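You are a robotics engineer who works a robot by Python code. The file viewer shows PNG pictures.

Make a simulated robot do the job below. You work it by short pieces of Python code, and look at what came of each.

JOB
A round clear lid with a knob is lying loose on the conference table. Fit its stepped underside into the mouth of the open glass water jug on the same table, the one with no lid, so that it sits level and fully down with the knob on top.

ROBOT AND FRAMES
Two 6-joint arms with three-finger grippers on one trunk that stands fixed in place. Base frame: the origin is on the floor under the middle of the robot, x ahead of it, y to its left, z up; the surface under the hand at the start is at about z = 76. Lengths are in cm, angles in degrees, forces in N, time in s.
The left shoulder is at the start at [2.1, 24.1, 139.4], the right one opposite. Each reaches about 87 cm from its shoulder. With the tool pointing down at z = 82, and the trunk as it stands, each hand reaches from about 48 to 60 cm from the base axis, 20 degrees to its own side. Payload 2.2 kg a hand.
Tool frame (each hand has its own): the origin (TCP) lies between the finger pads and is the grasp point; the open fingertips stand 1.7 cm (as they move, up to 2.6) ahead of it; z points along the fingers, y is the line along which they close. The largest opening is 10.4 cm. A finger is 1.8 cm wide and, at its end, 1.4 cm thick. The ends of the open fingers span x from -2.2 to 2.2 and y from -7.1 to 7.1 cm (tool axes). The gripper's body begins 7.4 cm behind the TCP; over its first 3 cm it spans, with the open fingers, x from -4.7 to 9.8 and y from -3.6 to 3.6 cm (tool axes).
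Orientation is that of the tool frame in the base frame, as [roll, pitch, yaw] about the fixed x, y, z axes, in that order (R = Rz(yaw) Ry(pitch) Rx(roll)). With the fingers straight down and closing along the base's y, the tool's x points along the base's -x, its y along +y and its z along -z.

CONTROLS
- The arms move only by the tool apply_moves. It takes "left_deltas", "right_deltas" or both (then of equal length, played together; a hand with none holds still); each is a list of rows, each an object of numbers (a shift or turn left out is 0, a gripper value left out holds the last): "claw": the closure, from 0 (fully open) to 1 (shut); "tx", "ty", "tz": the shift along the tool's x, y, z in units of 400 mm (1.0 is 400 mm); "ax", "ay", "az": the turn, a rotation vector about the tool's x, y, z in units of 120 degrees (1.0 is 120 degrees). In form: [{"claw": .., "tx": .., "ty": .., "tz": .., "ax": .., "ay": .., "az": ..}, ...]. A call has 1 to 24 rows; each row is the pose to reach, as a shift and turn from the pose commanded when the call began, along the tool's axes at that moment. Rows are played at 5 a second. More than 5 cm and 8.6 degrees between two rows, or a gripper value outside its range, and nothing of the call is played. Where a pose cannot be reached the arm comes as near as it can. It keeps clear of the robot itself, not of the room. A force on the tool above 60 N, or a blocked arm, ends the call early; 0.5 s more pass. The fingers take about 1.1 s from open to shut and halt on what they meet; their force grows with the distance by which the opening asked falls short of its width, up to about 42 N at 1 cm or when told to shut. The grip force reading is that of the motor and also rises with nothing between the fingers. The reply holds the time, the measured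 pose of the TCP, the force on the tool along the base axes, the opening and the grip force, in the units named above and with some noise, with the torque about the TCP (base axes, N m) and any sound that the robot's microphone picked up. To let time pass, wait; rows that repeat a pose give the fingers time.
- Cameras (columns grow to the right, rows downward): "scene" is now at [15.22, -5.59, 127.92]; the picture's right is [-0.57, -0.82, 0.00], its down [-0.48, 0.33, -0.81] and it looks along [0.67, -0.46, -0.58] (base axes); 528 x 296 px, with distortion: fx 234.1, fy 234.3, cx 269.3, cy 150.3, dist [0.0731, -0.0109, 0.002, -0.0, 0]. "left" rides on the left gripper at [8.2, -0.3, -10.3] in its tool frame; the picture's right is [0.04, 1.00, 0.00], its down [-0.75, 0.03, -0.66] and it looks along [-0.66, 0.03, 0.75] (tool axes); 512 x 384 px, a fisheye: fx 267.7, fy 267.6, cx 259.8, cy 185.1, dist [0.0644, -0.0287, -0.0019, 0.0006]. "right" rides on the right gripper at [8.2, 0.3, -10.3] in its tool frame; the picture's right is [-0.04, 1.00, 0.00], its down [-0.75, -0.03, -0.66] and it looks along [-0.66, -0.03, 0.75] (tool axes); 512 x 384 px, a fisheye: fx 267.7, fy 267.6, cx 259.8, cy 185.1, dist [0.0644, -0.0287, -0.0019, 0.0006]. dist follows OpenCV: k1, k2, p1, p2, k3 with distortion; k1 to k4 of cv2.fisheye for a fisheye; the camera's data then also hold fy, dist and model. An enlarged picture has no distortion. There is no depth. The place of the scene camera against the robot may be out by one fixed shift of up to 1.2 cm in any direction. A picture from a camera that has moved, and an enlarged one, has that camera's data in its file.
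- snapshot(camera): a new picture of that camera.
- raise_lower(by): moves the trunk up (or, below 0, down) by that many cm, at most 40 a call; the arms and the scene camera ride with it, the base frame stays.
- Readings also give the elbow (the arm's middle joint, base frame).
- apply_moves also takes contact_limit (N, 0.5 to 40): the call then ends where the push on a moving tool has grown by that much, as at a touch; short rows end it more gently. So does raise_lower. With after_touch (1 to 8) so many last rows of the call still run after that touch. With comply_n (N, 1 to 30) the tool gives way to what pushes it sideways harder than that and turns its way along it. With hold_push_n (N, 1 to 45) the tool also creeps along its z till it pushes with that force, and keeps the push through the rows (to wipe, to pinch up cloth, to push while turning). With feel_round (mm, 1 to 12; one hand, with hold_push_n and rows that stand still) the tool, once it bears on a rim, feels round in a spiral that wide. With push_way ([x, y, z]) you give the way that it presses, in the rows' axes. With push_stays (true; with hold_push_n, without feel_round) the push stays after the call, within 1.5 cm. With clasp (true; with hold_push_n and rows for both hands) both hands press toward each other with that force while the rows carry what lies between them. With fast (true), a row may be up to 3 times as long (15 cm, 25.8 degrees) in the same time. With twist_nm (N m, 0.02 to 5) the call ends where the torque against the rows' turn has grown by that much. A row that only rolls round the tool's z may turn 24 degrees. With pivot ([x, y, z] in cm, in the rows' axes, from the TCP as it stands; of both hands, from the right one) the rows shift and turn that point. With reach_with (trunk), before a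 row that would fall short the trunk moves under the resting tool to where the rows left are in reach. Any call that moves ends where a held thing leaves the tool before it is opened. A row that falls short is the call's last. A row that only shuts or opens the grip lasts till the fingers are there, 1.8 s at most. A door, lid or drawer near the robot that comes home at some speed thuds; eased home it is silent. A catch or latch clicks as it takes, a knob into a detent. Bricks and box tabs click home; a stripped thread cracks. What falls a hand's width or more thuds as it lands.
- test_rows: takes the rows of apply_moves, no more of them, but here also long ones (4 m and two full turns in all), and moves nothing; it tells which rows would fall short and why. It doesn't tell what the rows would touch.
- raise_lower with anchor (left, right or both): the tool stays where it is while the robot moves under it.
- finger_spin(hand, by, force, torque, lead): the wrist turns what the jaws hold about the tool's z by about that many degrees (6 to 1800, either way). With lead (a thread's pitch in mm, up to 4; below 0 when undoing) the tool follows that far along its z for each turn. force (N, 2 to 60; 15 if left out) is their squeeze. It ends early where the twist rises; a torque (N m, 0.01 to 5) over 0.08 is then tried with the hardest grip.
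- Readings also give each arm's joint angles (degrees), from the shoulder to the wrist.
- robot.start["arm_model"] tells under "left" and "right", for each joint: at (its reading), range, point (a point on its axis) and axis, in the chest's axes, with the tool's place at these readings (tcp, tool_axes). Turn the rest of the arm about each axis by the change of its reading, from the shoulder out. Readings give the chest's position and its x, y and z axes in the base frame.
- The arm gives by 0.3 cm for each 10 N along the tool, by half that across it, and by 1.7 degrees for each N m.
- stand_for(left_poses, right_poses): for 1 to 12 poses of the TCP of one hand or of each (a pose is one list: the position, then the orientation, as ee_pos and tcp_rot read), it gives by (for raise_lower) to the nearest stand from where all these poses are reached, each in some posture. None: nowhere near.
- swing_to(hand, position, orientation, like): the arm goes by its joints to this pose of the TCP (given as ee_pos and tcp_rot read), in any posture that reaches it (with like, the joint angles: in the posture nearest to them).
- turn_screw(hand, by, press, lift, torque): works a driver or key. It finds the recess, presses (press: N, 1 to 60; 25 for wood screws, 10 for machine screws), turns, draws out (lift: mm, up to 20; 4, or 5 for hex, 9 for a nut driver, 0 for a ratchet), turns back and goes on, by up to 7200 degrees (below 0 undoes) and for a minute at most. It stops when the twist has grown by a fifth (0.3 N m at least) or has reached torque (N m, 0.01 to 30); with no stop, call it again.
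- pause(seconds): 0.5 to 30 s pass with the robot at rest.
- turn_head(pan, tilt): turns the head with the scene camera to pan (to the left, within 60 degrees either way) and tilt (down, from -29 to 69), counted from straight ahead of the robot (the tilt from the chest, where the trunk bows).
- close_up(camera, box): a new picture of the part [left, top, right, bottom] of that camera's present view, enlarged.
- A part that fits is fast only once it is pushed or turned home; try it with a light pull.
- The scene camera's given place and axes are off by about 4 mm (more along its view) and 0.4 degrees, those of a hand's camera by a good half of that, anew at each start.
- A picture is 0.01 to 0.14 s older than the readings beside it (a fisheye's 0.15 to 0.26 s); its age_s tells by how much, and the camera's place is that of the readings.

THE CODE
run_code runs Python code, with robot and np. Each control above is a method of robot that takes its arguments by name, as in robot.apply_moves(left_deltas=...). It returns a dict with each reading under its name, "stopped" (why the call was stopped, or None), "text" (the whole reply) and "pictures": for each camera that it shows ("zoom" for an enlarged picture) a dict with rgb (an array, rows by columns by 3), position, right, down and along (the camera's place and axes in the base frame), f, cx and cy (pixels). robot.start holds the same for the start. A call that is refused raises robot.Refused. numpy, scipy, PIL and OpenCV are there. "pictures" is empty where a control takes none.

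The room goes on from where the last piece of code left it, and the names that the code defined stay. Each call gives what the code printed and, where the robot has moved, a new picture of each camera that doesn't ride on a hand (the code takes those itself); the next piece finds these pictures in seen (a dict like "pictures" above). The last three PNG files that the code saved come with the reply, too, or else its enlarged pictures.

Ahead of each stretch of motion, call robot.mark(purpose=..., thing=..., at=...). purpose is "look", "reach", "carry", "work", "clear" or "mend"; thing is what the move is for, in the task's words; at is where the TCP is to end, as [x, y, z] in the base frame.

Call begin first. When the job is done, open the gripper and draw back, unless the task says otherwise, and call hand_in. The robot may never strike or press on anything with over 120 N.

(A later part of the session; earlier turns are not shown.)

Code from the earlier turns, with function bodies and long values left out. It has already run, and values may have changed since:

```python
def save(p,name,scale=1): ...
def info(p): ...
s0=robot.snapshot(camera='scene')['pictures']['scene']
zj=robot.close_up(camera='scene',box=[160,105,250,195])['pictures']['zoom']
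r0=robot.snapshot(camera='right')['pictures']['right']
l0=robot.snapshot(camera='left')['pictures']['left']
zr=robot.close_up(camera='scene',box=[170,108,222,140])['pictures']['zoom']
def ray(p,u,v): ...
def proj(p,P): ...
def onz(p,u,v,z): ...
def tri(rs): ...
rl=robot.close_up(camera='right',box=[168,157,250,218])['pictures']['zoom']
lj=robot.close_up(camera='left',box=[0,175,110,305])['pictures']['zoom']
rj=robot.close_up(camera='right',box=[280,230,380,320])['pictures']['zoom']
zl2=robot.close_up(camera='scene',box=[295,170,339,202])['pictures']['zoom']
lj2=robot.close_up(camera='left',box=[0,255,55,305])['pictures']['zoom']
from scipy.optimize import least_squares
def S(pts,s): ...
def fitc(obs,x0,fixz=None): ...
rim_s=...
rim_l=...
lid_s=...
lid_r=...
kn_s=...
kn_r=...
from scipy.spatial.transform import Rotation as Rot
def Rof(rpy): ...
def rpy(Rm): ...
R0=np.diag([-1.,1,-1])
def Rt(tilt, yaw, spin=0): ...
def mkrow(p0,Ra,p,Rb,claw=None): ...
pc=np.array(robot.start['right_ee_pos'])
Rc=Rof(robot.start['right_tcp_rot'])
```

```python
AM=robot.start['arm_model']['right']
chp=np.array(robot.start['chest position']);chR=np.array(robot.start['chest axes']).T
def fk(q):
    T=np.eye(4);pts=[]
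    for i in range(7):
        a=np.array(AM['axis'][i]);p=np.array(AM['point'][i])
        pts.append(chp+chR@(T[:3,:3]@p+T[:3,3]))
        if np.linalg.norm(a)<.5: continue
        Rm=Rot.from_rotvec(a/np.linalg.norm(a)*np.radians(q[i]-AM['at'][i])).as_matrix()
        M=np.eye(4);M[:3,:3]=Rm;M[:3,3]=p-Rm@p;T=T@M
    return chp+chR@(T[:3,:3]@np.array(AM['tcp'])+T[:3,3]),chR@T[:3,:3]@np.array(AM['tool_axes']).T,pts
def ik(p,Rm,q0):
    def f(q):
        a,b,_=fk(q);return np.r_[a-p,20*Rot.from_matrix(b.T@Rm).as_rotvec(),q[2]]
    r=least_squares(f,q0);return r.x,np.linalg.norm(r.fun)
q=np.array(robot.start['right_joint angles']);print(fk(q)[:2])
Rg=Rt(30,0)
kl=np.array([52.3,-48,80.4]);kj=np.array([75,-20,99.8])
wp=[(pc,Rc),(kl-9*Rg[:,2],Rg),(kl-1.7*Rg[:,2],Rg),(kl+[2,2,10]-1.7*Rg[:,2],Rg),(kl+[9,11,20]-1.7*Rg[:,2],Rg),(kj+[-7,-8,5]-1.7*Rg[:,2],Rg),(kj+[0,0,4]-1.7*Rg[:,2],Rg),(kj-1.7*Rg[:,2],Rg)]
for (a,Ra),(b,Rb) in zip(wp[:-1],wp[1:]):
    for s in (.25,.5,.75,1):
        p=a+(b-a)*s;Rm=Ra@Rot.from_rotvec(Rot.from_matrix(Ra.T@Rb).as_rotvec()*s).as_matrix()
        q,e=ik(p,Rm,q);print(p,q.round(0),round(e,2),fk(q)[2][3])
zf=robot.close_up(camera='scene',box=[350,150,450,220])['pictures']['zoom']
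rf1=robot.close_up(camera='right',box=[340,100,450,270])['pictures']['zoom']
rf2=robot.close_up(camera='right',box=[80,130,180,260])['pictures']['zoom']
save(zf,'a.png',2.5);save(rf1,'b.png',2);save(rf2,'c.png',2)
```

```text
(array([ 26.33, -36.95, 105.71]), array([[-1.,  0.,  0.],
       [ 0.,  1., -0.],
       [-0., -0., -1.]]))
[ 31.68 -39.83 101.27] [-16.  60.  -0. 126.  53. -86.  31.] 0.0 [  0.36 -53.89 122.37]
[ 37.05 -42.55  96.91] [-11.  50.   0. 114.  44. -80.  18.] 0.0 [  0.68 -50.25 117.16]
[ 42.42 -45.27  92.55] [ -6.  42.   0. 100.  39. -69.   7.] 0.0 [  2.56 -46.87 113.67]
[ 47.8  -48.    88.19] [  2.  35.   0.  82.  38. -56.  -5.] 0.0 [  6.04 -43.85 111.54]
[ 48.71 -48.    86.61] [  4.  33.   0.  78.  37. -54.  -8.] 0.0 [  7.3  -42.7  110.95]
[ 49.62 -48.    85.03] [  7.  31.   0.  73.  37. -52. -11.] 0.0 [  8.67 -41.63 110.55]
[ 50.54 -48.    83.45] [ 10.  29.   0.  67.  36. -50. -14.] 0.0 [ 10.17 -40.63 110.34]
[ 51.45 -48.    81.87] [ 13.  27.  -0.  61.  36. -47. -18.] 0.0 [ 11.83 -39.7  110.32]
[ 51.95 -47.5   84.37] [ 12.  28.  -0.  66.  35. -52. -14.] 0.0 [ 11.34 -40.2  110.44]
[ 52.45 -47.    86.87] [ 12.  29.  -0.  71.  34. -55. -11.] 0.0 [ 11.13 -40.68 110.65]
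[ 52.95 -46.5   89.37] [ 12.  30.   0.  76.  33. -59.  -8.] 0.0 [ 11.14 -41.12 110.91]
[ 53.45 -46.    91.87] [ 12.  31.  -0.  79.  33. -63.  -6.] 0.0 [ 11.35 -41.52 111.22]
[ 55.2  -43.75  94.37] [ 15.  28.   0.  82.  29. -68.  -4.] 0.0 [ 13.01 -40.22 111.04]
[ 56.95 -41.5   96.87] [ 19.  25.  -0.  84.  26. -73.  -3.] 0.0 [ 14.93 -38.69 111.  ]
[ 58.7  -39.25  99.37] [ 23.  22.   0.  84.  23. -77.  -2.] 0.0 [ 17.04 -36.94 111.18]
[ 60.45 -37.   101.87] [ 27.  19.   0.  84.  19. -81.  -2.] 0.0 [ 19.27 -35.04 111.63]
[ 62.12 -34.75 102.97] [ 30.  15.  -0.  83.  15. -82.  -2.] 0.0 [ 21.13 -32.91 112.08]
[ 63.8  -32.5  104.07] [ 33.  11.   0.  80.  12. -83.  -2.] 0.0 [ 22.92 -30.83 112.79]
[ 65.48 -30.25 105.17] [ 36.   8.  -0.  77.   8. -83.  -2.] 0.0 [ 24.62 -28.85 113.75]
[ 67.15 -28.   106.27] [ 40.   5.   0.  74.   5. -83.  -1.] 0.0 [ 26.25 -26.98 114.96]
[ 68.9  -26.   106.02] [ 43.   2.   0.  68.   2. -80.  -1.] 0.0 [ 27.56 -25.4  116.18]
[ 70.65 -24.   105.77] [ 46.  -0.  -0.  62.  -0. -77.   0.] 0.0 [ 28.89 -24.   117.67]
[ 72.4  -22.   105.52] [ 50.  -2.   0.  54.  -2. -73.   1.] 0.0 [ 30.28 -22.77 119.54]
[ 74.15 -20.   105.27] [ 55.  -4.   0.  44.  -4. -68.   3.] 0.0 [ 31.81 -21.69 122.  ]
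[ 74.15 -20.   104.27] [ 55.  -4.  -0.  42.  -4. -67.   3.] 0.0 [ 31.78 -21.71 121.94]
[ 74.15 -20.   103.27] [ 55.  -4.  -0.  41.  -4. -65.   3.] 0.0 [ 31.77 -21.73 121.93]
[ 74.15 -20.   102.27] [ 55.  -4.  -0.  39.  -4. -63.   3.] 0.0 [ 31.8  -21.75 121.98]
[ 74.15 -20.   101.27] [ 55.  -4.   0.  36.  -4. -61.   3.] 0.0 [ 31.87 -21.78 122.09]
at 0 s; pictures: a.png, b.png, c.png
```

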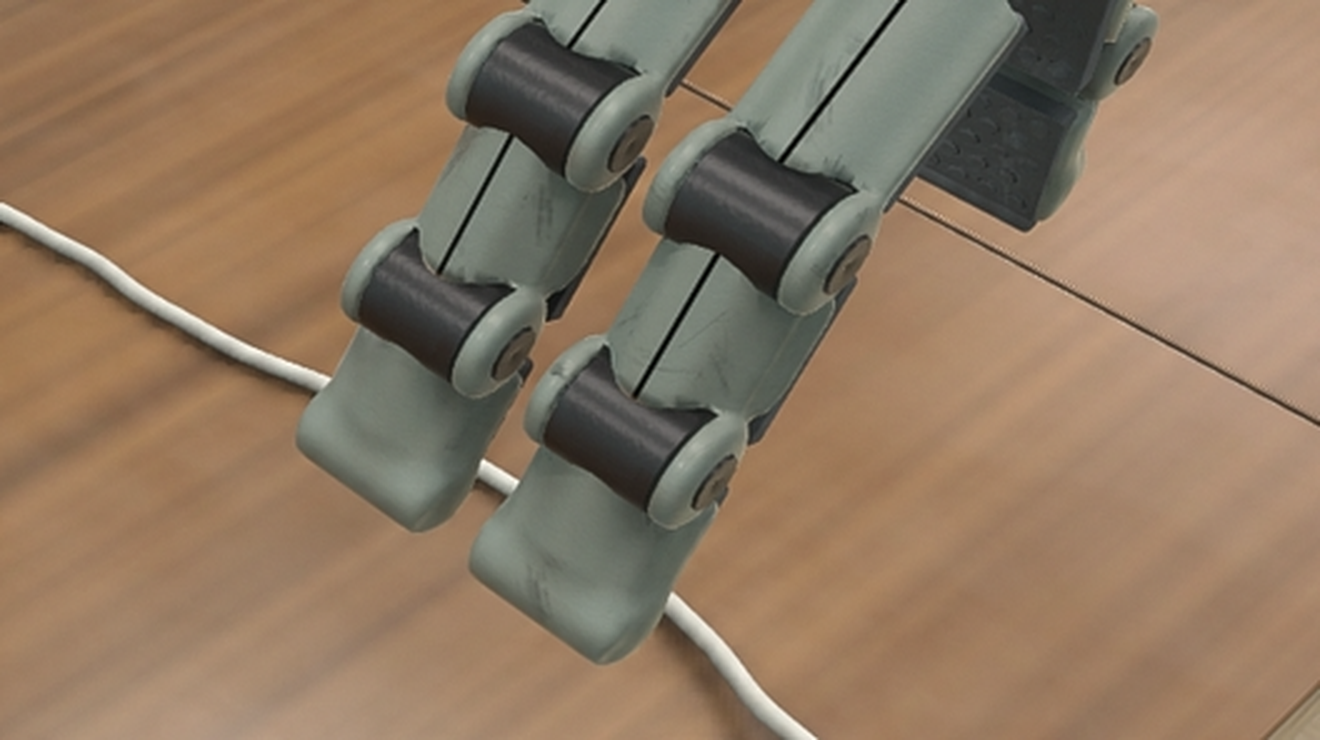

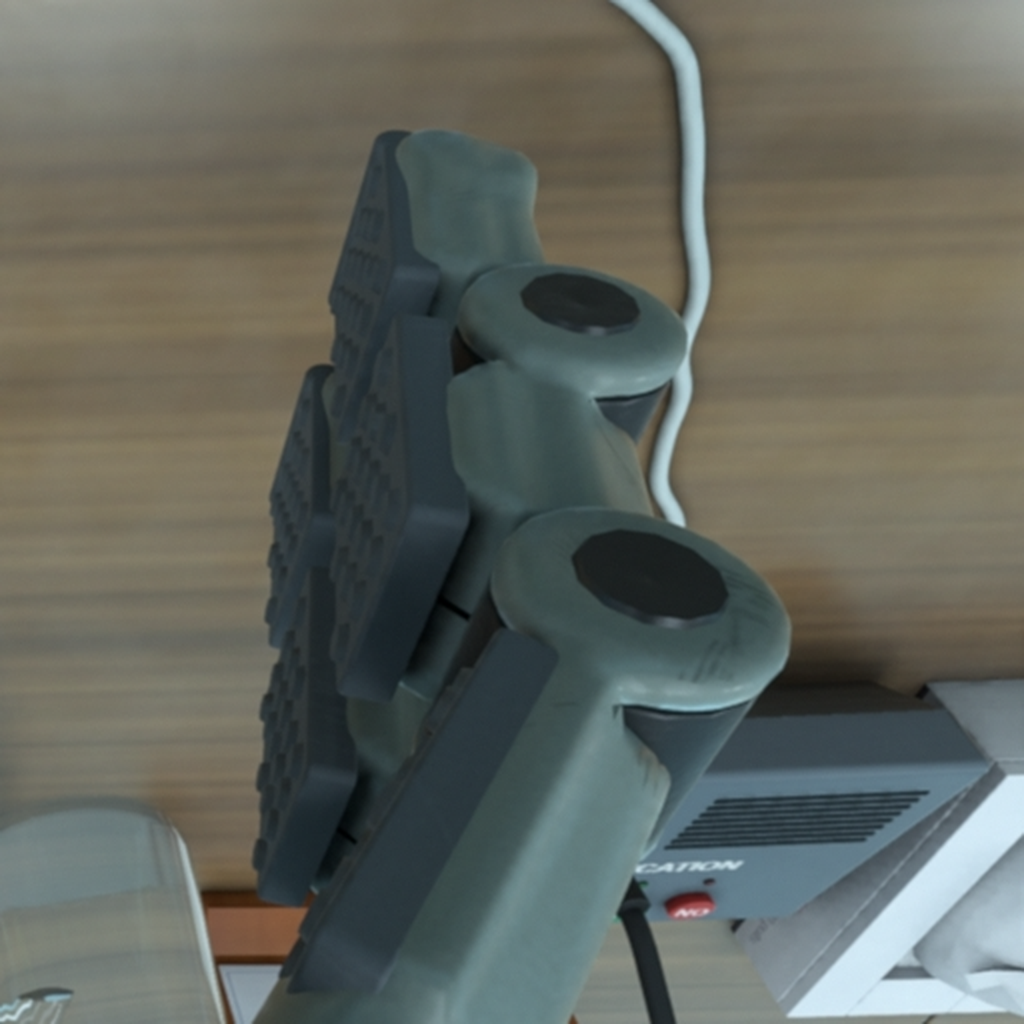

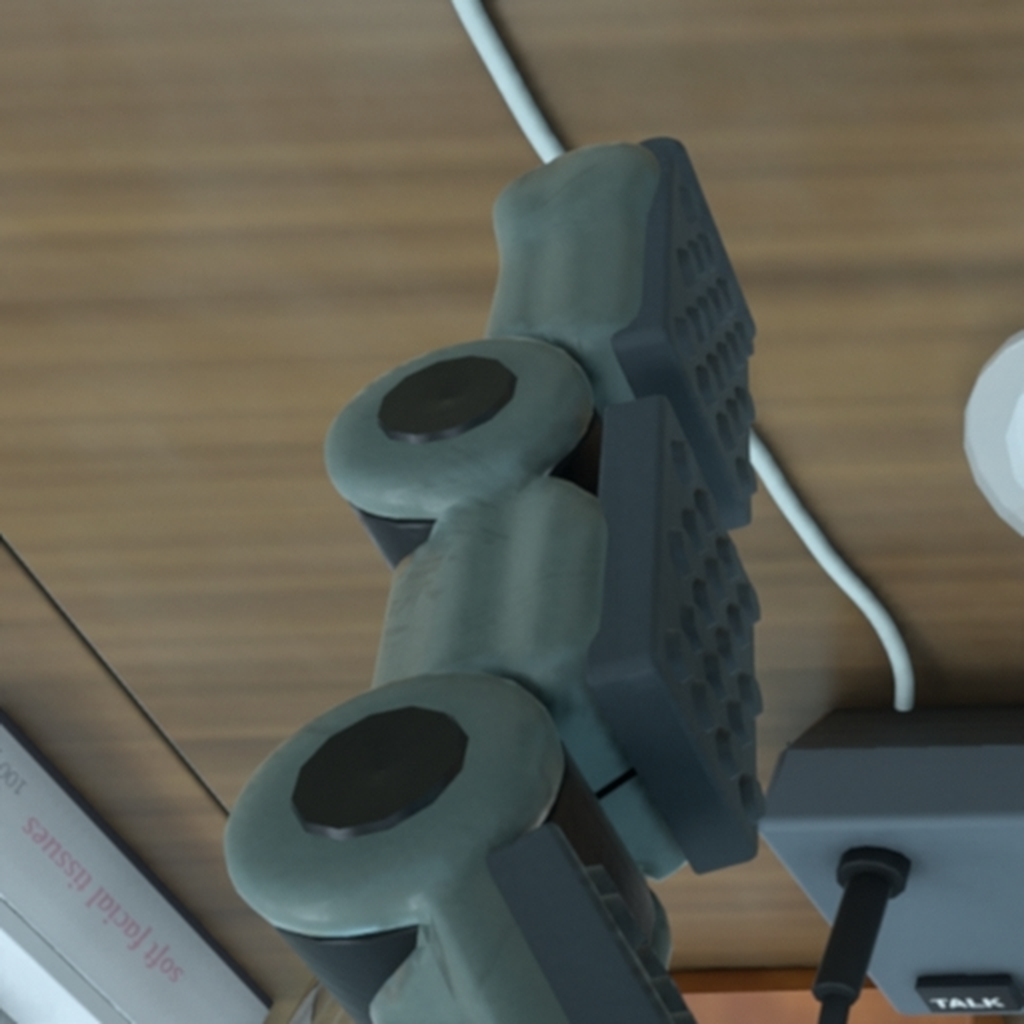

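```python
def axisplane(p,l1,l2,s):
    ns=[]
    for l in (l1,l2):
        a,b=S(l,s);n=np.cross(ray(p,*a)[1],ray(p,*b)[1]);ns.append(n/np.linalg.norm(n))
    n=ns[0]+ns[1];n/=np.linalg.norm(n);return n,np.array(p['position'])
pr=axisplane(rj,[(232,370),(300,635)],[(615,245),(690,585)],2)
pl_=axisplane(lj,[(395,175),(0,530)],[(620,420),(340,700)],2)
ps=axisplane(zj,[(205,235),(184,105)],[(319,212),(291,95)],1)
print(pr,pl_,ps)
for A,B in ((pr,pl_),(ps,pl_),(pr,ps)):
    print(np.linalg.solve(np.array([A[0],B[0],[0,0,1]]),[A[0]@A[1],B[0]@B[1],85]))
def adj(p,c):
    q=dict(p);Rm=Rot.from_rotvec(np.radians(c[3:6])).as_matrix()
    q['position']=np.array(p['position'])+c[:3]
    for k in('right','down','along'):q[k]=Rm@np.array(p[k])
    return q
def cres(p,pts,c):
    # signed distance (cm, across the ray) from level circle c=(x,y,z,r)
    out=[]
    for u,v in pts:
        o,d=ray(p,u,v);P=o+d*(c[2]-o[2])/d[2];e=P[:2]-np.array(c[:2]);r=np.linalg.norm(e);e/=r
        t=np.array([-e[1],e[0],0]);n=np.cross(t,d);n/=np.linalg.norm(n)
        out.append((r-c[3])*abs(n[:2]@e))
    return np.array(out)
pairs=[((s0,0,(370/2.5,525/2.5)),(l0,1,(75,183))),((s0,0,(258/2.5,268/2.5)),(l0,1,(86,353))),((s0,0,(785/2.5,357/2.5)),(r0,2,(170.5,247.5))),((zj,0,(393,236)),(rj,2,(96,62))),((zj,0,(303,133)),(rj,2,(80.5,271)))]
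def res(x):
    C=x[:18].reshape(3,6);J=x[18:22];L=x[22:26];K=[L[0],L[1],x[26],x[27]]
    o=[C[0,:3]/.8,C[0,3:]/.3,C[1:,:3].ravel()/.2,C[1:,3:].ravel()/.2]
    o+=[cres(adj(zr,C[0]),rim_s,J)/.05,cres(adj(lj2,C[1]),rim_l,J)/.05,cres(adj(zl2,C[0]),lid_s,L)/.05,cres(adj(rl,C[2]),lid_r,L)/.05,cres(adj(zl2,C[0]),kn_s,K)/.05,cres(adj(rl,C[2]),kn_r,K)/.05]
    for a,b in pairs:
        r1=ray(adj(a[0],C[a[1]]),*a[2]);r2=ray(adj(b[0],C[b[1]]),*b[2]);n=np.cross(r1[1],r2[1]);o.append([(r1[0]-r2[0])@n/np.linalg.norm(n)/.3])
    n,oo=axisplane(adj(rj,C[2]),[(232,370),(300,635)],[(615,245),(690,585)],2);o.append([n@(np.array([J[0],J[1],83])-oo)/.15])
    n,oo=axisplane(adj(lj,C[1]),[(395,175),(0,530)],[(620,420),(340,700)],2);o.append([n@(np.array([J[0],J[1],88])-oo)/.15])
    return np.concatenate(o)
sol=least_squares(res,np.r_[np.zeros(18),75,-20,96.3,4.8,52.3,-48,77.5,5.3,81,1.3]);x=sol.x
sd=np.sqrt(np.diag(np.linalg.inv(sol.jac.T@sol.jac)))
CC=x[:18].reshape(3,6);print(CC);print('jug',x[18:22],sd[18:22]);print('lid',x[22:],sd[22:],sol.cost)
```

```text
(array([ 0.25, -0.97,  0.01]), array([ 18.08, -36.68, 116.13])) (array([-0.79, -0.61,  0.  ]), array([ 41.75,  23.77, 109.13])) (array([-0.26, -0.97, -0.  ]), array([ 15.22,  -5.59, 127.92]))
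[ 77.1 -21.7  85. ]
[ 77.27 -21.93  85.  ]
[ 76.77 -21.79  85.  ]
[[ 0.58  0.03  0.98 -0.17  0.05  0.13]
 [-0.02 -0.01  0.05  0.05  0.03 -0.03]
 [-0.01  0.01 -0.11  0.07  0.06 -0.03]]
jug [ 77.05 -21.74  95.99   4.99] [0.37 0.28 0.22 0.04]
lid [ 51.43 -47.71  78.3    5.17  81.73   1.29] [0.29 0.29 0.37 0.04 0.34 0.02] 13.693255626487856
at 0 s; pictures: none, as the robot has not moved
```

```python
import re
for tilt in (0,5,10,14,17,20,22,24,26,28,30,33):
    Rg=Rt(tilt,0);p=np.array([77.1,-21.8,99.3])-1.7*Rg[:,2]
    pm=np.array([55,-35,95.])
    r=robot.test_rows(right_deltas=[mkrow(pc,Rc,kl,Rt(30,0)),mkrow(pc,Rc,pm,Rt(30,0)),mkrow(pc,Rc,p,Rg)])
    w=p-21.2*Rg[:,2]
    print(tilt,w,r['text'])
# what is under the left hand and where the table's near edge is
print(onz(l0,455/2,313/2,76),onz(l0,640/2,285/2,76),onz(r0,280,14,76),onz(r0,100,37,76))
```

```text
0 [ 77.1 -21.8 122.2] right hand would fall short: row 3 (row 3: the arm is stretched; short by 9.3 cm and 10.0 degrees; no clear posture reaches the last pose from here; with reach_with the robot looks for a place from which the rows are in reach)
5 [ 75.1  -21.8  122.11] right hand would fall short: row 3 (row 3: the arm is stretched; short by 8.2 cm and 8.0 degrees; no clear posture reaches the last pose from here; with reach_with the robot looks for a place from which the rows are in reach)
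10 [ 73.12 -21.8  121.85] right hand would fall short: row 3 (row 3: the arm is stretched; short by 7.0 cm and 5.0 degrees; no clear posture reaches the last pose from here; with reach_with the robot looks for a place from which the rows are in reach)
14 [ 71.56 -21.8  121.52] right hand would fall short: row 3 (row 3: the arm is stretched; short by 5.9 cm and 4.0 degrees; no clear posture reaches the last pose from here; with reach_with the robot looks for a place from which the rows are in reach)
17 [ 70.4 -21.8 121.2] right hand would fall short: row 3 (row 3: the arm is stretched; short by 5.0 cm and 2.0 degrees; the last pose is in reach with the trunk moved by -25.0 cm; with reach_with the robot looks for a place from which the rows are in reach)
20 [ 69.27 -21.8  120.82] right hand would fall short: row 3 (row 3: the arm is stretched; short by 3.9 cm and 2.0 degrees; the last pose is in reach with the trunk moved by -15.0 cm; with reach_with the robot looks for a place from which the rows are in reach)
22 [ 68.52 -21.8  120.53] right hand would fall short: row 3 (row 3: the arm is stretched; short by 3.2 cm and 1.0 degrees; the last pose is in reach with the trunk moved by -15.0 cm; with reach_with the robot looks for a place from which the rows are in reach)
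24 [ 67.79 -21.8  120.22] right hand would fall short: row 3 (row 3: the arm is stretched; short by 2.6 cm and 1.0 degrees; the last pose is in reach with the trunk moved by -10.0 cm; with reach_with the robot looks for a place from which the rows are in reach)
26 [ 67.06 -21.8  119.88] right hand would fall short: row 3 (row 3: the arm is stretched; short by 1.9 cm and 0.0 degrees; the last pose is in reach with the trunk moved by -5.0 cm; with reach_with the robot looks for a place from which the rows are in reach)
28 [ 66.35 -21.8  119.52] right hand would fall short: row 3 (row 3: the arm is stretched; short by 1.2 cm and 0.0 degrees; the last pose is in reach with the trunk moved by -5.0 cm; with reach_with the robot looks for a place from which the rows are in reach)
30 [ 65.65 -21.8  119.13] right hand would fall short: row 3 (row 3: the arm is stretched; short by 0.5 cm and 0.0 degrees; the last pose is in reach with the trunk moved by -5.0 cm; with reach_with the robot looks for a place from which the rows are in reach)
33 [ 64.63 -21.8  118.51] every row is in reach
[65.02 19.81 76.  ] [61.9  33.41 76.  ] [ 21.77 -33.98  76.  ] [ 21.68 -61.47  76.  ]
at 0 s; pictures: scene
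```

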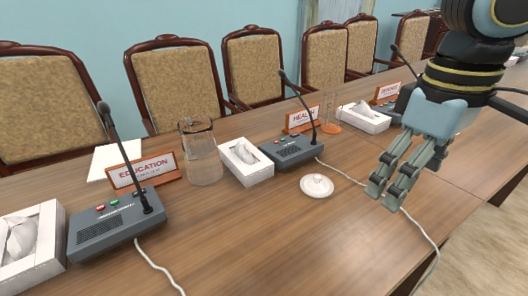

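```python
def brief(r):
    print({k:r.get(k) for k in('stopped','clock','right_ee_pos','right_tcp_rot','right_ft_force','right_moment','right_gripper_width','right_finger_force','right_joint angles','left_ee_pos','left_ft_force','chest position')})
    ex=[l for l in r['text'].split('\n') if not re.match(r'(clock|left_|right_|trunk travel|chest|head pan)',l)]
    if ex:print(ex)
TILT=26;Rg=Rt(TILT,0)
kl=np.array([51.8,-47.9,80.8])
pre=kl-1.7*Rg[:,2]-5.5*Rg[:,2]
robot.mark(purpose='reach',thing='lid knob',at=[float(a) for a in pre])
r=robot.raise_lower(by=-15);brief(r);print(r['chest axes'])
s1=robot.snapshot(camera='scene')['pictures']['scene']
r1=robot.snapshot(camera='right')['pictures']['right']
l1=robot.snapshot(camera='left')['pictures']['left']
save(s1,'a.png',2);save(r1,'b.png',2);save(l1,'c.png',2)
```

```text
{'stopped': None, 'clock': 2.4, 'right_ee_pos': [26.34, -36.94, 90.55], 'right_tcp_rot': [179.8, -0.4, -179.9], 'right_ft_force': [-0.4, -0.2, -0.6], 'right_moment': [0.0, 0.01, 0.0], 'right_gripper_width': 10.39, 'right_finger_force': 0.1, 'right_joint angles': [-25.3, 88.6, 0.0, 137.9, 68.3, -73.0, 50.8], 'left_ee_pos': [50.15, 24.12, 83.79], 'left_ft_force': [0.1, 0.6, 0.1], 'chest position': [1.02, -0.19, 124.43]}
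[[0.9992, 0.0, -0.0397], [0.0, 1.0, 0.0001], [0.0397, -0.0001, 0.9992]]
at 2 s; pictures: scene, a.png, b.png, c.png
```

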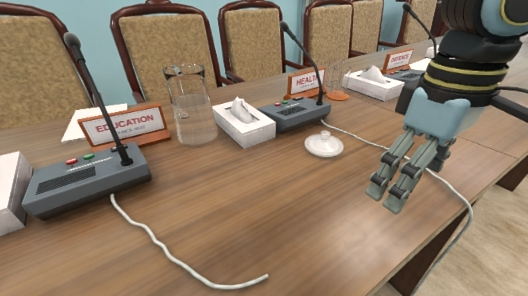

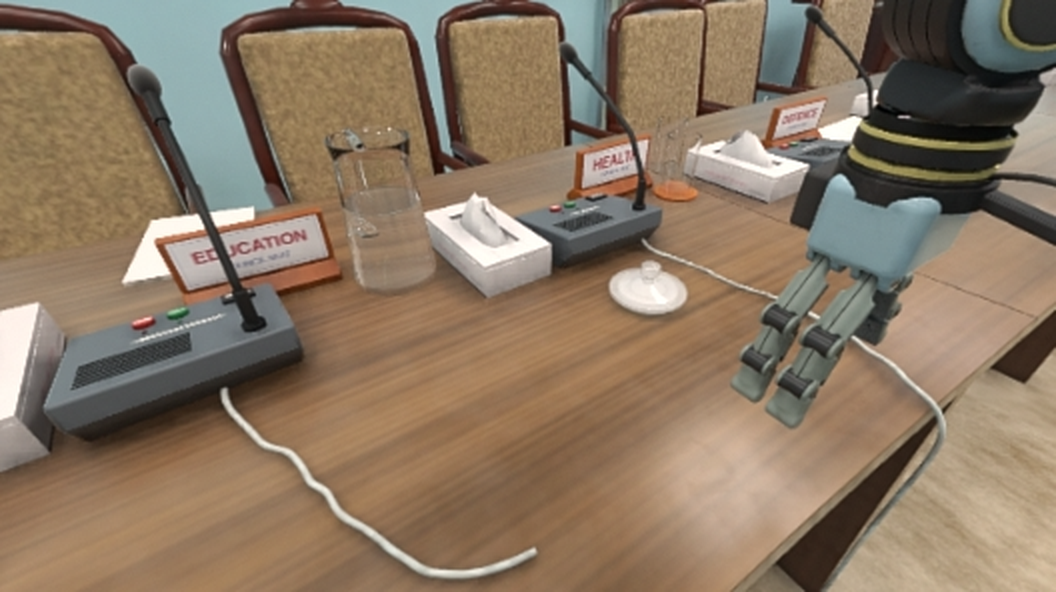

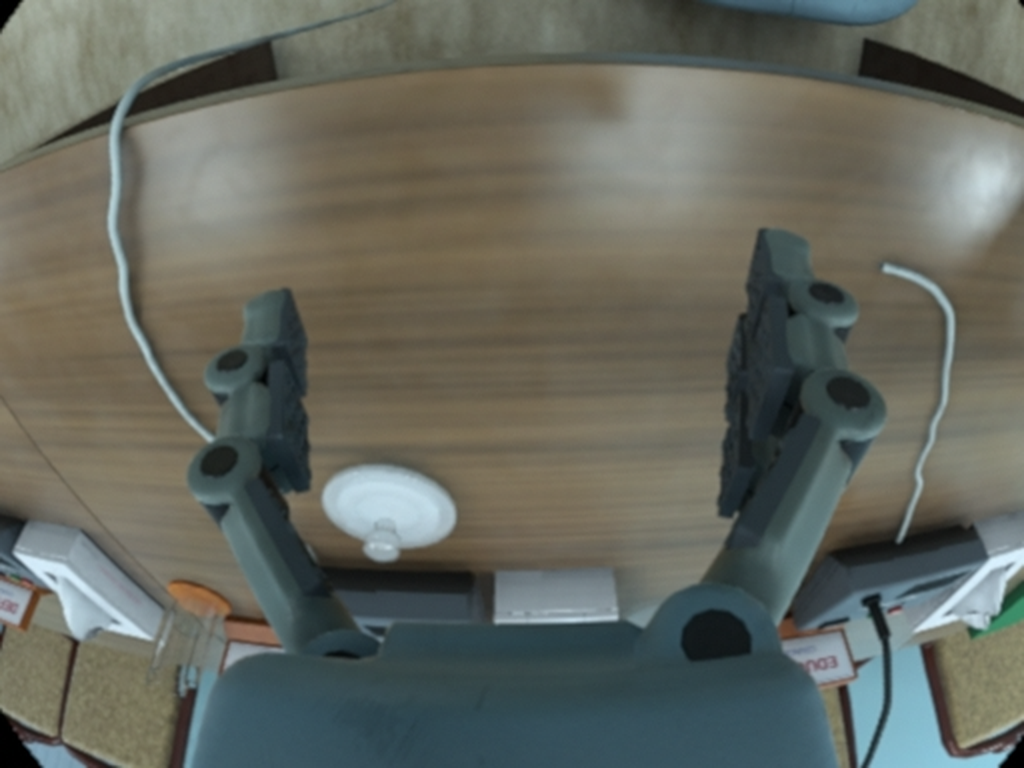

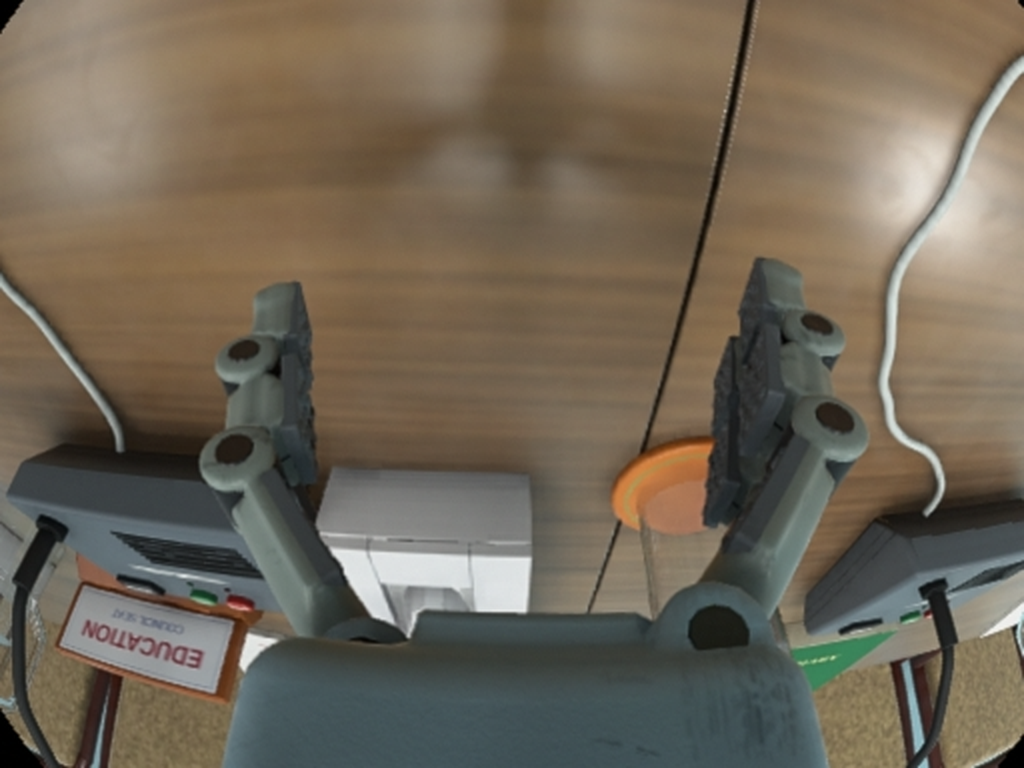

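```python
last=r
rl1=robot.close_up(camera='right',box=[152,218,238,296])['pictures']['zoom']
zl3=robot.close_up(camera='scene',box=[300,126,348,162])['pictures']['zoom']
zr1=robot.close_up(camera='scene',box=[158,56,210,88])['pictures']['zoom']
save(rl1,'a.png',2);save(zl3,'b.png',2.5);save(zr1,'c.png',2.5)
print(info(rl1),info(zl3),info(zr1))
```

```text
{'position': array([ 18.16, -36.69, 101.08]), 'right': array([0.04, 1.  , 0.  ]), 'down': array([ 0.76, -0.03,  0.65]), 'along': array([ 0.65, -0.03, -0.76]), 'f': 1412.0, 'cx': 627.3, 'cy': -154.6, 'age_s': 0.234, 'rgb': (512, 512, 3)} {'position': array([ 15.48,  -5.59, 112.74]), 'right': array([-0.57, -0.82,  0.  ]), 'down': array([-0.48,  0.33, -0.81]), 'along': array([ 0.67, -0.46, -0.58]), 'f': 1930.3, 'cx': -184.3, 'cy': 200.0, 'age_s': 0.042, 'rgb': (296, 528, 3)} {'position': array([ 15.48,  -5.59, 112.74]), 'right': array([-0.57, -0.82,  0.  ]), 'down': array([-0.48,  0.33, -0.81]), 'along': array([ 0.67, -0.46, -0.58]), 'f': 2182.6, 'cx': 1045.7, 'cy': 866.9, 'age_s': 0.042, 'rgb': (296, 528, 3)}
at 2 s; pictures: a.png, b.png, c.png
```

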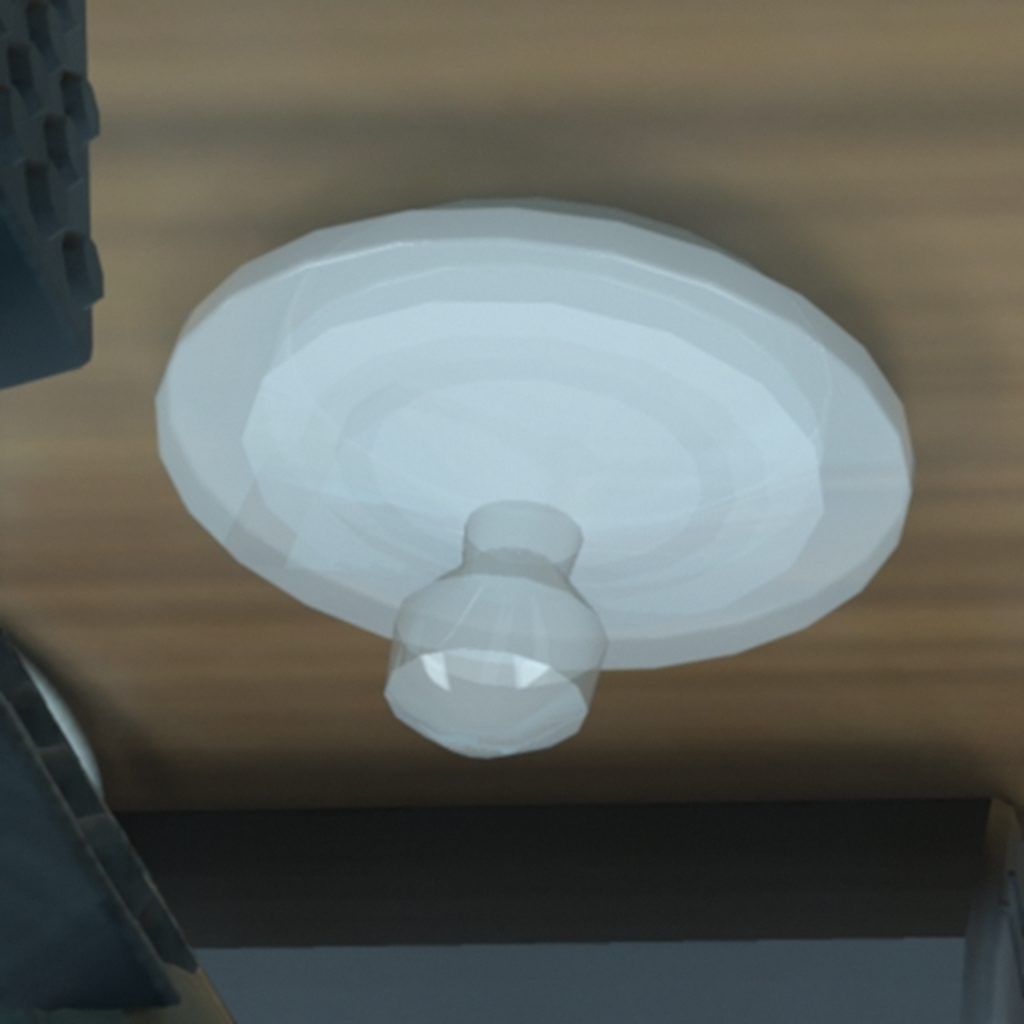

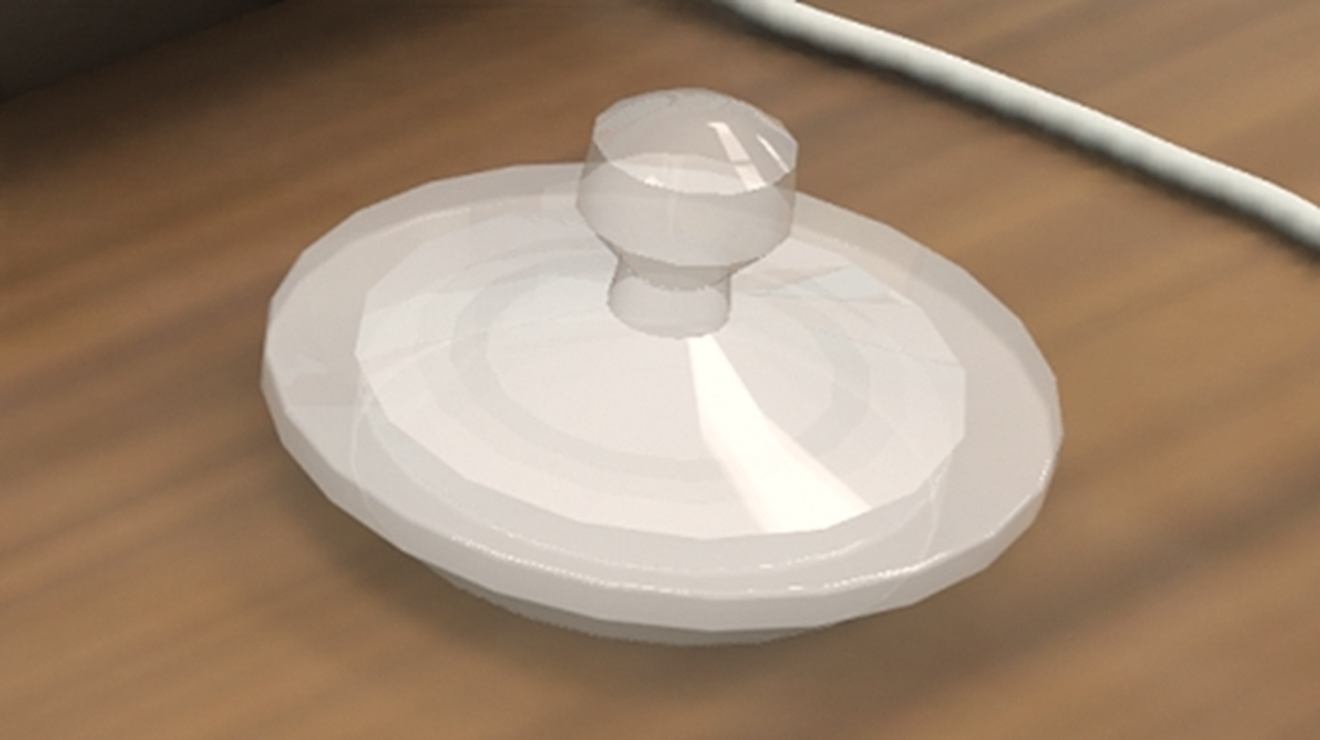

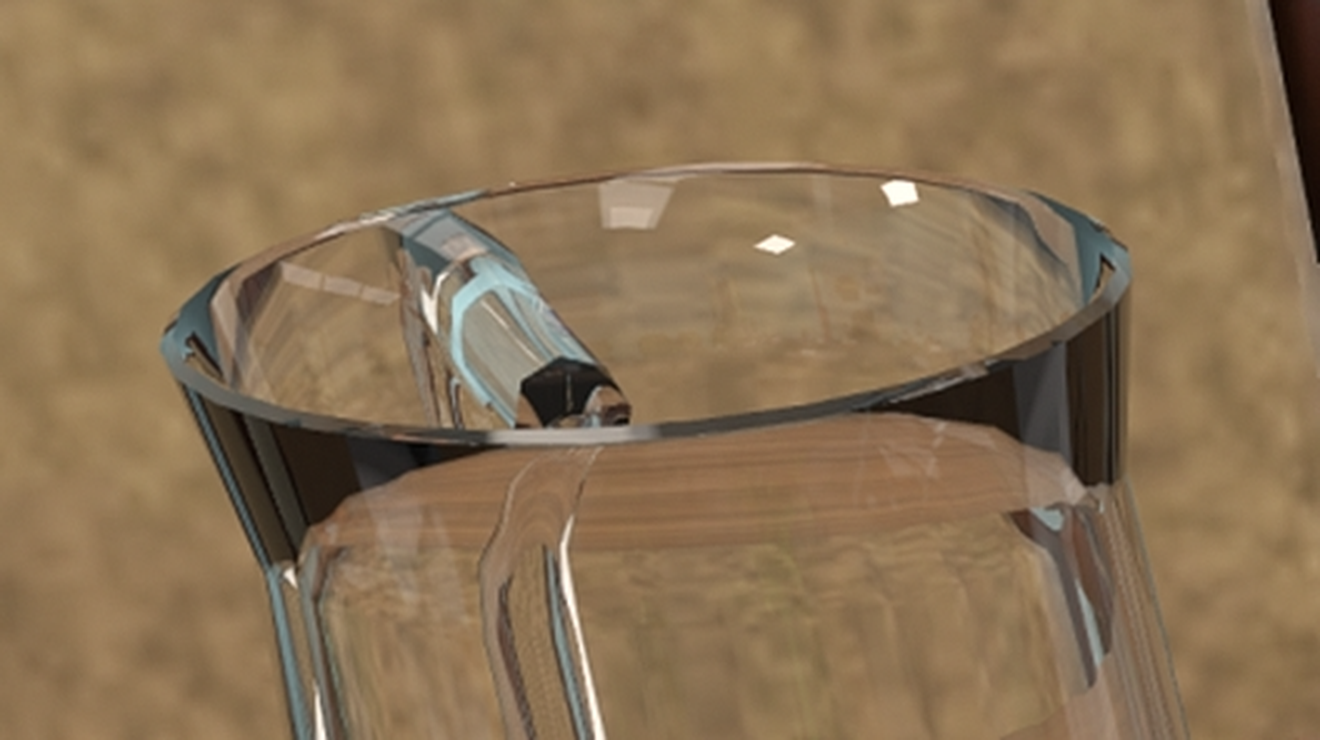

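```python
rim_s1=S([(161,345),(170,322),(228,268),(300,236),(390,208),(480,190),(600,171),(700,162),(800,163),(900,170),(1020,187),(1090,218),(1128,250),(1128,285),(1075,335),(1000,366),(900,398),(800,419),(660,439),(550,444),(430,444),(330,434),(240,412),(180,382)],2.5)
lid_r1=S([(157,430),(175,360),(230,300),(310,263),(410,242),(500,238),(600,250),(700,278),(780,320),(850,370),(895,430),(910,490),(898,541),(862,591),(806,630),(735,656),(655,668),(305,605),(235,557),(185,503)],2)
kn_r1=S([(385,692),(393,668),(420,653),(465,649),(510,652),(550,668),(578,688),(587,710),(578,732),(545,749),(430,740),(397,717)],2)
lid_s1=S([(271,297),(300,252),(356,211),(430,180),(515,165),(895,228),(965,268),(1020,318),(1055,375),(1058,435),(1038,490),(995,535),(915,572),(820,592),(715,595),(605,583),(500,555),(410,515),(335,462),(285,405),(265,345)],2.5)
kn_s1=S([(592,140),(597,116),(798,142),(795,170),(765,187),(715,195),(665,188),(620,170)],2.5)
def res(x):
    C=x[:18].reshape(3,6);J=x[18:22];L=x[22:26];K=[L[0],L[1],x[26],x[27]];D=x[28:40].reshape(2,6)
    o=[C[0,:3]/.8,C[0,3:]/.3,C[1:,:3].ravel()/.2,C[1:,3:].ravel()/.2,D[:,:3].ravel()/.06,D[:,3:].ravel()/.05]
    o+=[cres(adj(zr,C[0]),rim_s,J)/.05,cres(adj(lj2,C[1]),rim_l,J)/.05,cres(adj(zl2,C[0]),lid_s,L)/.05,cres(adj(rl,C[2]),lid_r,L)/.05,cres(adj(zl2,C[0]),kn_s,K)/.05,cres(adj(rl,C[2]),kn_r,K)/.05]
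    o+=[cres(adj(zr1,C[0]+D[0]),rim_s1,J)/.05,cres(adj(zl3,C[0]+D[0]),lid_s1,L)/.05,cres(adj(rl1,C[2]+D[1]),lid_r1,L)/.05,cres(adj(zl3,C[0]+D[0]),kn_s1,K)/.05,cres(adj(rl1,C[2]+D[1]),kn_r1,K)/.05]
    for a,b in pairs:
        r1=ray(adj(a[0],C[a[1]]),*a[2]);r2=ray(adj(b[0],C[b[1]]),*b[2]);n=np.cross(r1[1],r2[1]);o.append([(r1[0]-r2[0])@n/np.linalg.norm(n)/.3])
    n,oo=axisplane(adj(rj,C[2]),[(232,370),(300,635)],[(615,245),(690,585)],2);o.append([n@(np.array([J[0],J[1],83])-oo)/.15])
    n,oo=axisplane(adj(lj,C[1]),[(395,175),(0,530)],[(620,420),(340,700)],2);o.append([n@(np.array([J[0],J[1],88])-oo)/.15])
    return np.concatenate(o)
sol=least_squares(res,np.r_[x[:28],np.zeros(12)]);x=sol.x
sd=np.sqrt(np.diag(np.linalg.inv(sol.jac.T@sol.jac)))
CC=x[:18].reshape(3,6);print(CC);print('jug',x[18:22],sd[18:22]);print('lid',x[22:28],sd[22:28],sol.cost,x[28:])
L=x[22:26];J=x[18:22]
pz=adj(zl3,CC[0]+x[28:34]);pq=adj(rl1,CC[2]+x[34:40])
def ring(obs,z0,r0):
    s=least_squares(lambda y:np.concatenate([cres(p,pts,[L[0],L[1],y[0],y[1]]) for p,pts in obs]),[z0,r0]);return s.x-[L[2],0],np.sqrt(np.mean(s.fun**2))
print('plug bottom',ring([(pz,S([(440,575),(510,611),(600,636),(700,646),(780,639),(830,626)],2.5)),(pq,S([(450,203),(520,197),(600,206),(680,228)],2))],76,4))
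print('flange bottom',ring([(pz,S([(262,385),(280,445),(328,498),(405,551),(600,620),(710,632),(815,626),(910,604),(987,568),(1037,518)],2.5)),(pq,S([(187,320),(242,265),(315,230),(410,208),(510,207),(805,297),(868,350)],2))],77,5))
print('dome edge',ring([(pz,S([(357,345),(380,400),(425,453),(510,497),(600,525),(705,538),(815,530),(890,505),(945,465),(965,410),(958,360)],2.5)),(pq,S([(243,440),(262,380),(330,330),(430,302),(550,303),(670,332),(765,380),(815,445),(822,505)],2))],78,4))
print('stem base',ring([(pz,S([(608,297),(618,320),(650,334),(690,337),(720,328),(731,308)],2.5)),(pq,S([(466,525),(480,506),(515,500),(555,508),(582,535)],2))],79,.8))
print('knob wide',ring([(pz,S([(577,205),(593,232),(630,254),(680,266),(735,263),(775,250),(793,220)],2.5)),(pq,S([(394,625),(405,598),(440,580),(490,573),(540,582),(585,607),(608,643)],2))],80,1.4))
```

```text
[[ 0.69 -0.07  0.98 -0.15  0.1   0.14]
 [-0.06 -0.08  0.09  0.03  0.03 -0.1 ]
 [ 0.02  0.09 -0.15 -0.15  0.07  0.03]]
jug [ 76.88 -21.75  96.07   4.97] [0.26 0.23 0.19 0.02]
lid [ 51.48 -47.75  78.3    5.16  81.72   1.29] [0.21 0.22 0.21 0.02 0.2  0.01] 25.18081799034038 [-0.01  0.   -0.02  0.01  0.03 -0.   -0.01  0.11 -0.    0.03  0.    0.04]
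plug bottom (array([-1.71,  3.88]), np.float64(0.011355635962102052))
flange bottom (array([-0.53,  5.17]), np.float64(0.01486030590925019))
dome edge (array([0.01, 3.96]), np.float64(0.022701586364700616))
stem base (array([0.93, 0.79]), np.float64(0.011954017246663286))
knob wide (array([2.42, 1.39]), np.float64(0.019863627817982128))
at 2 s; pictures: none, as the robot has not moved
```

```python
from scipy.interpolate import CubicSpline
def cur(r=None):
    r=r or last
    return np.array(r['right_ee_pos'],float),Rof(r['right_tcp_rot'])
def ease(n):
    t=np.arange(1,n+1)/n
    return 0.25*t+0.75*(0.5-0.5*np.cos(np.pi*t))
def bez(P,s):
    P=[np.array(a,float) for a in P]
    def f(t):
        Q=P
        while len(Q)>1:Q=[a+(b-a)*t for a,b in zip(Q[:-1],Q[1:])]
        return Q[0]
    tt=np.linspace(0,1,201);X=np.array([f(t) for t in tt]);d=np.r_[0,np.cumsum(np.linalg.norm(np.diff(X,axis=0),axis=1))]
    return [f(np.interp(a*d[-1],d,tt)) for a in s]
def plan(ctrl,Rb,n,claw=None,start=None):
    p0,Ra=start or cur();s=ease(n);P=bez([p0]+list(ctrl),s);rv=Rot.from_matrix(Ra.T@Rb).as_rotvec()
    return [mkrow(p0,Ra,p,Ra@Rot.from_rotvec(rv*a).as_matrix(),None if claw is None else claw[0]+(claw[1]-claw[0])*a) for p,a in zip(P,s)]
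kl=np.array([51.55,-47.8,81.1]);pre=kl-6.2*Rg[:,2]
rows=plan([pre-6*Rg[:,2]+[-3,1,0],pre],Rg,11,claw=(0,0.52))
t=robot.test_rows(right_deltas=rows);print(t['text'])
if 'every row' in t['text']:
    robot.mark(purpose='reach',thing='lid knob',at=[float(a) for a in pre])
    last=robot.apply_moves(right_deltas=rows);brief(last);print(pre,rpy(Rg))
    r2=robot.snapshot(camera='right')['pictures']['right']
    c=proj(r2,[L[0],L[1],L[2]+1])[0];print(c)
    rl2=robot.close_up(camera='right',box=[int(c[0]-85),int(c[1]-85),int(c[0]+85),int(c[1]+85)])['pictures']['zoom']
    zl4=robot.close_up(camera='scene',box=[285,100,375,165])['pictures']['zoom']
    save(r2,'a.png',2);save(rl2,'b.png',2);save(zl4,'c.png',2.5)
```

```text
every row is in reach
{'stopped': None, 'clock': 5.2, 'right_ee_pos': [48.7, -47.79, 86.7], 'right_tcp_rot': [-179.8, 26.1, 179.9], 'right_ft_force': [-0.7, -0.1, -0.8], 'right_moment': [0.0, 0.01, -0.03], 'right_gripper_width': 4.92, 'right_finger_force': 0.1, 'right_joint angles': [6.7, 47.9, 0.0, 99.8, 45.3, -75.2, 7.6], 'left_ee_pos': [49.98, 24.1, 83.73], 'left_ft_force': [0.3, -0.2, -0.1], 'chest position': [1.03, -0.2, 124.43]}
["right joints allow a turn about the tool's z of: [160.0, -180.0]"]
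[ 48.83 -47.8   86.67] [180.  26. 180.]
[263.06  97.57]
at 5 s; pictures: scene, a.png, b.png, c.png
```

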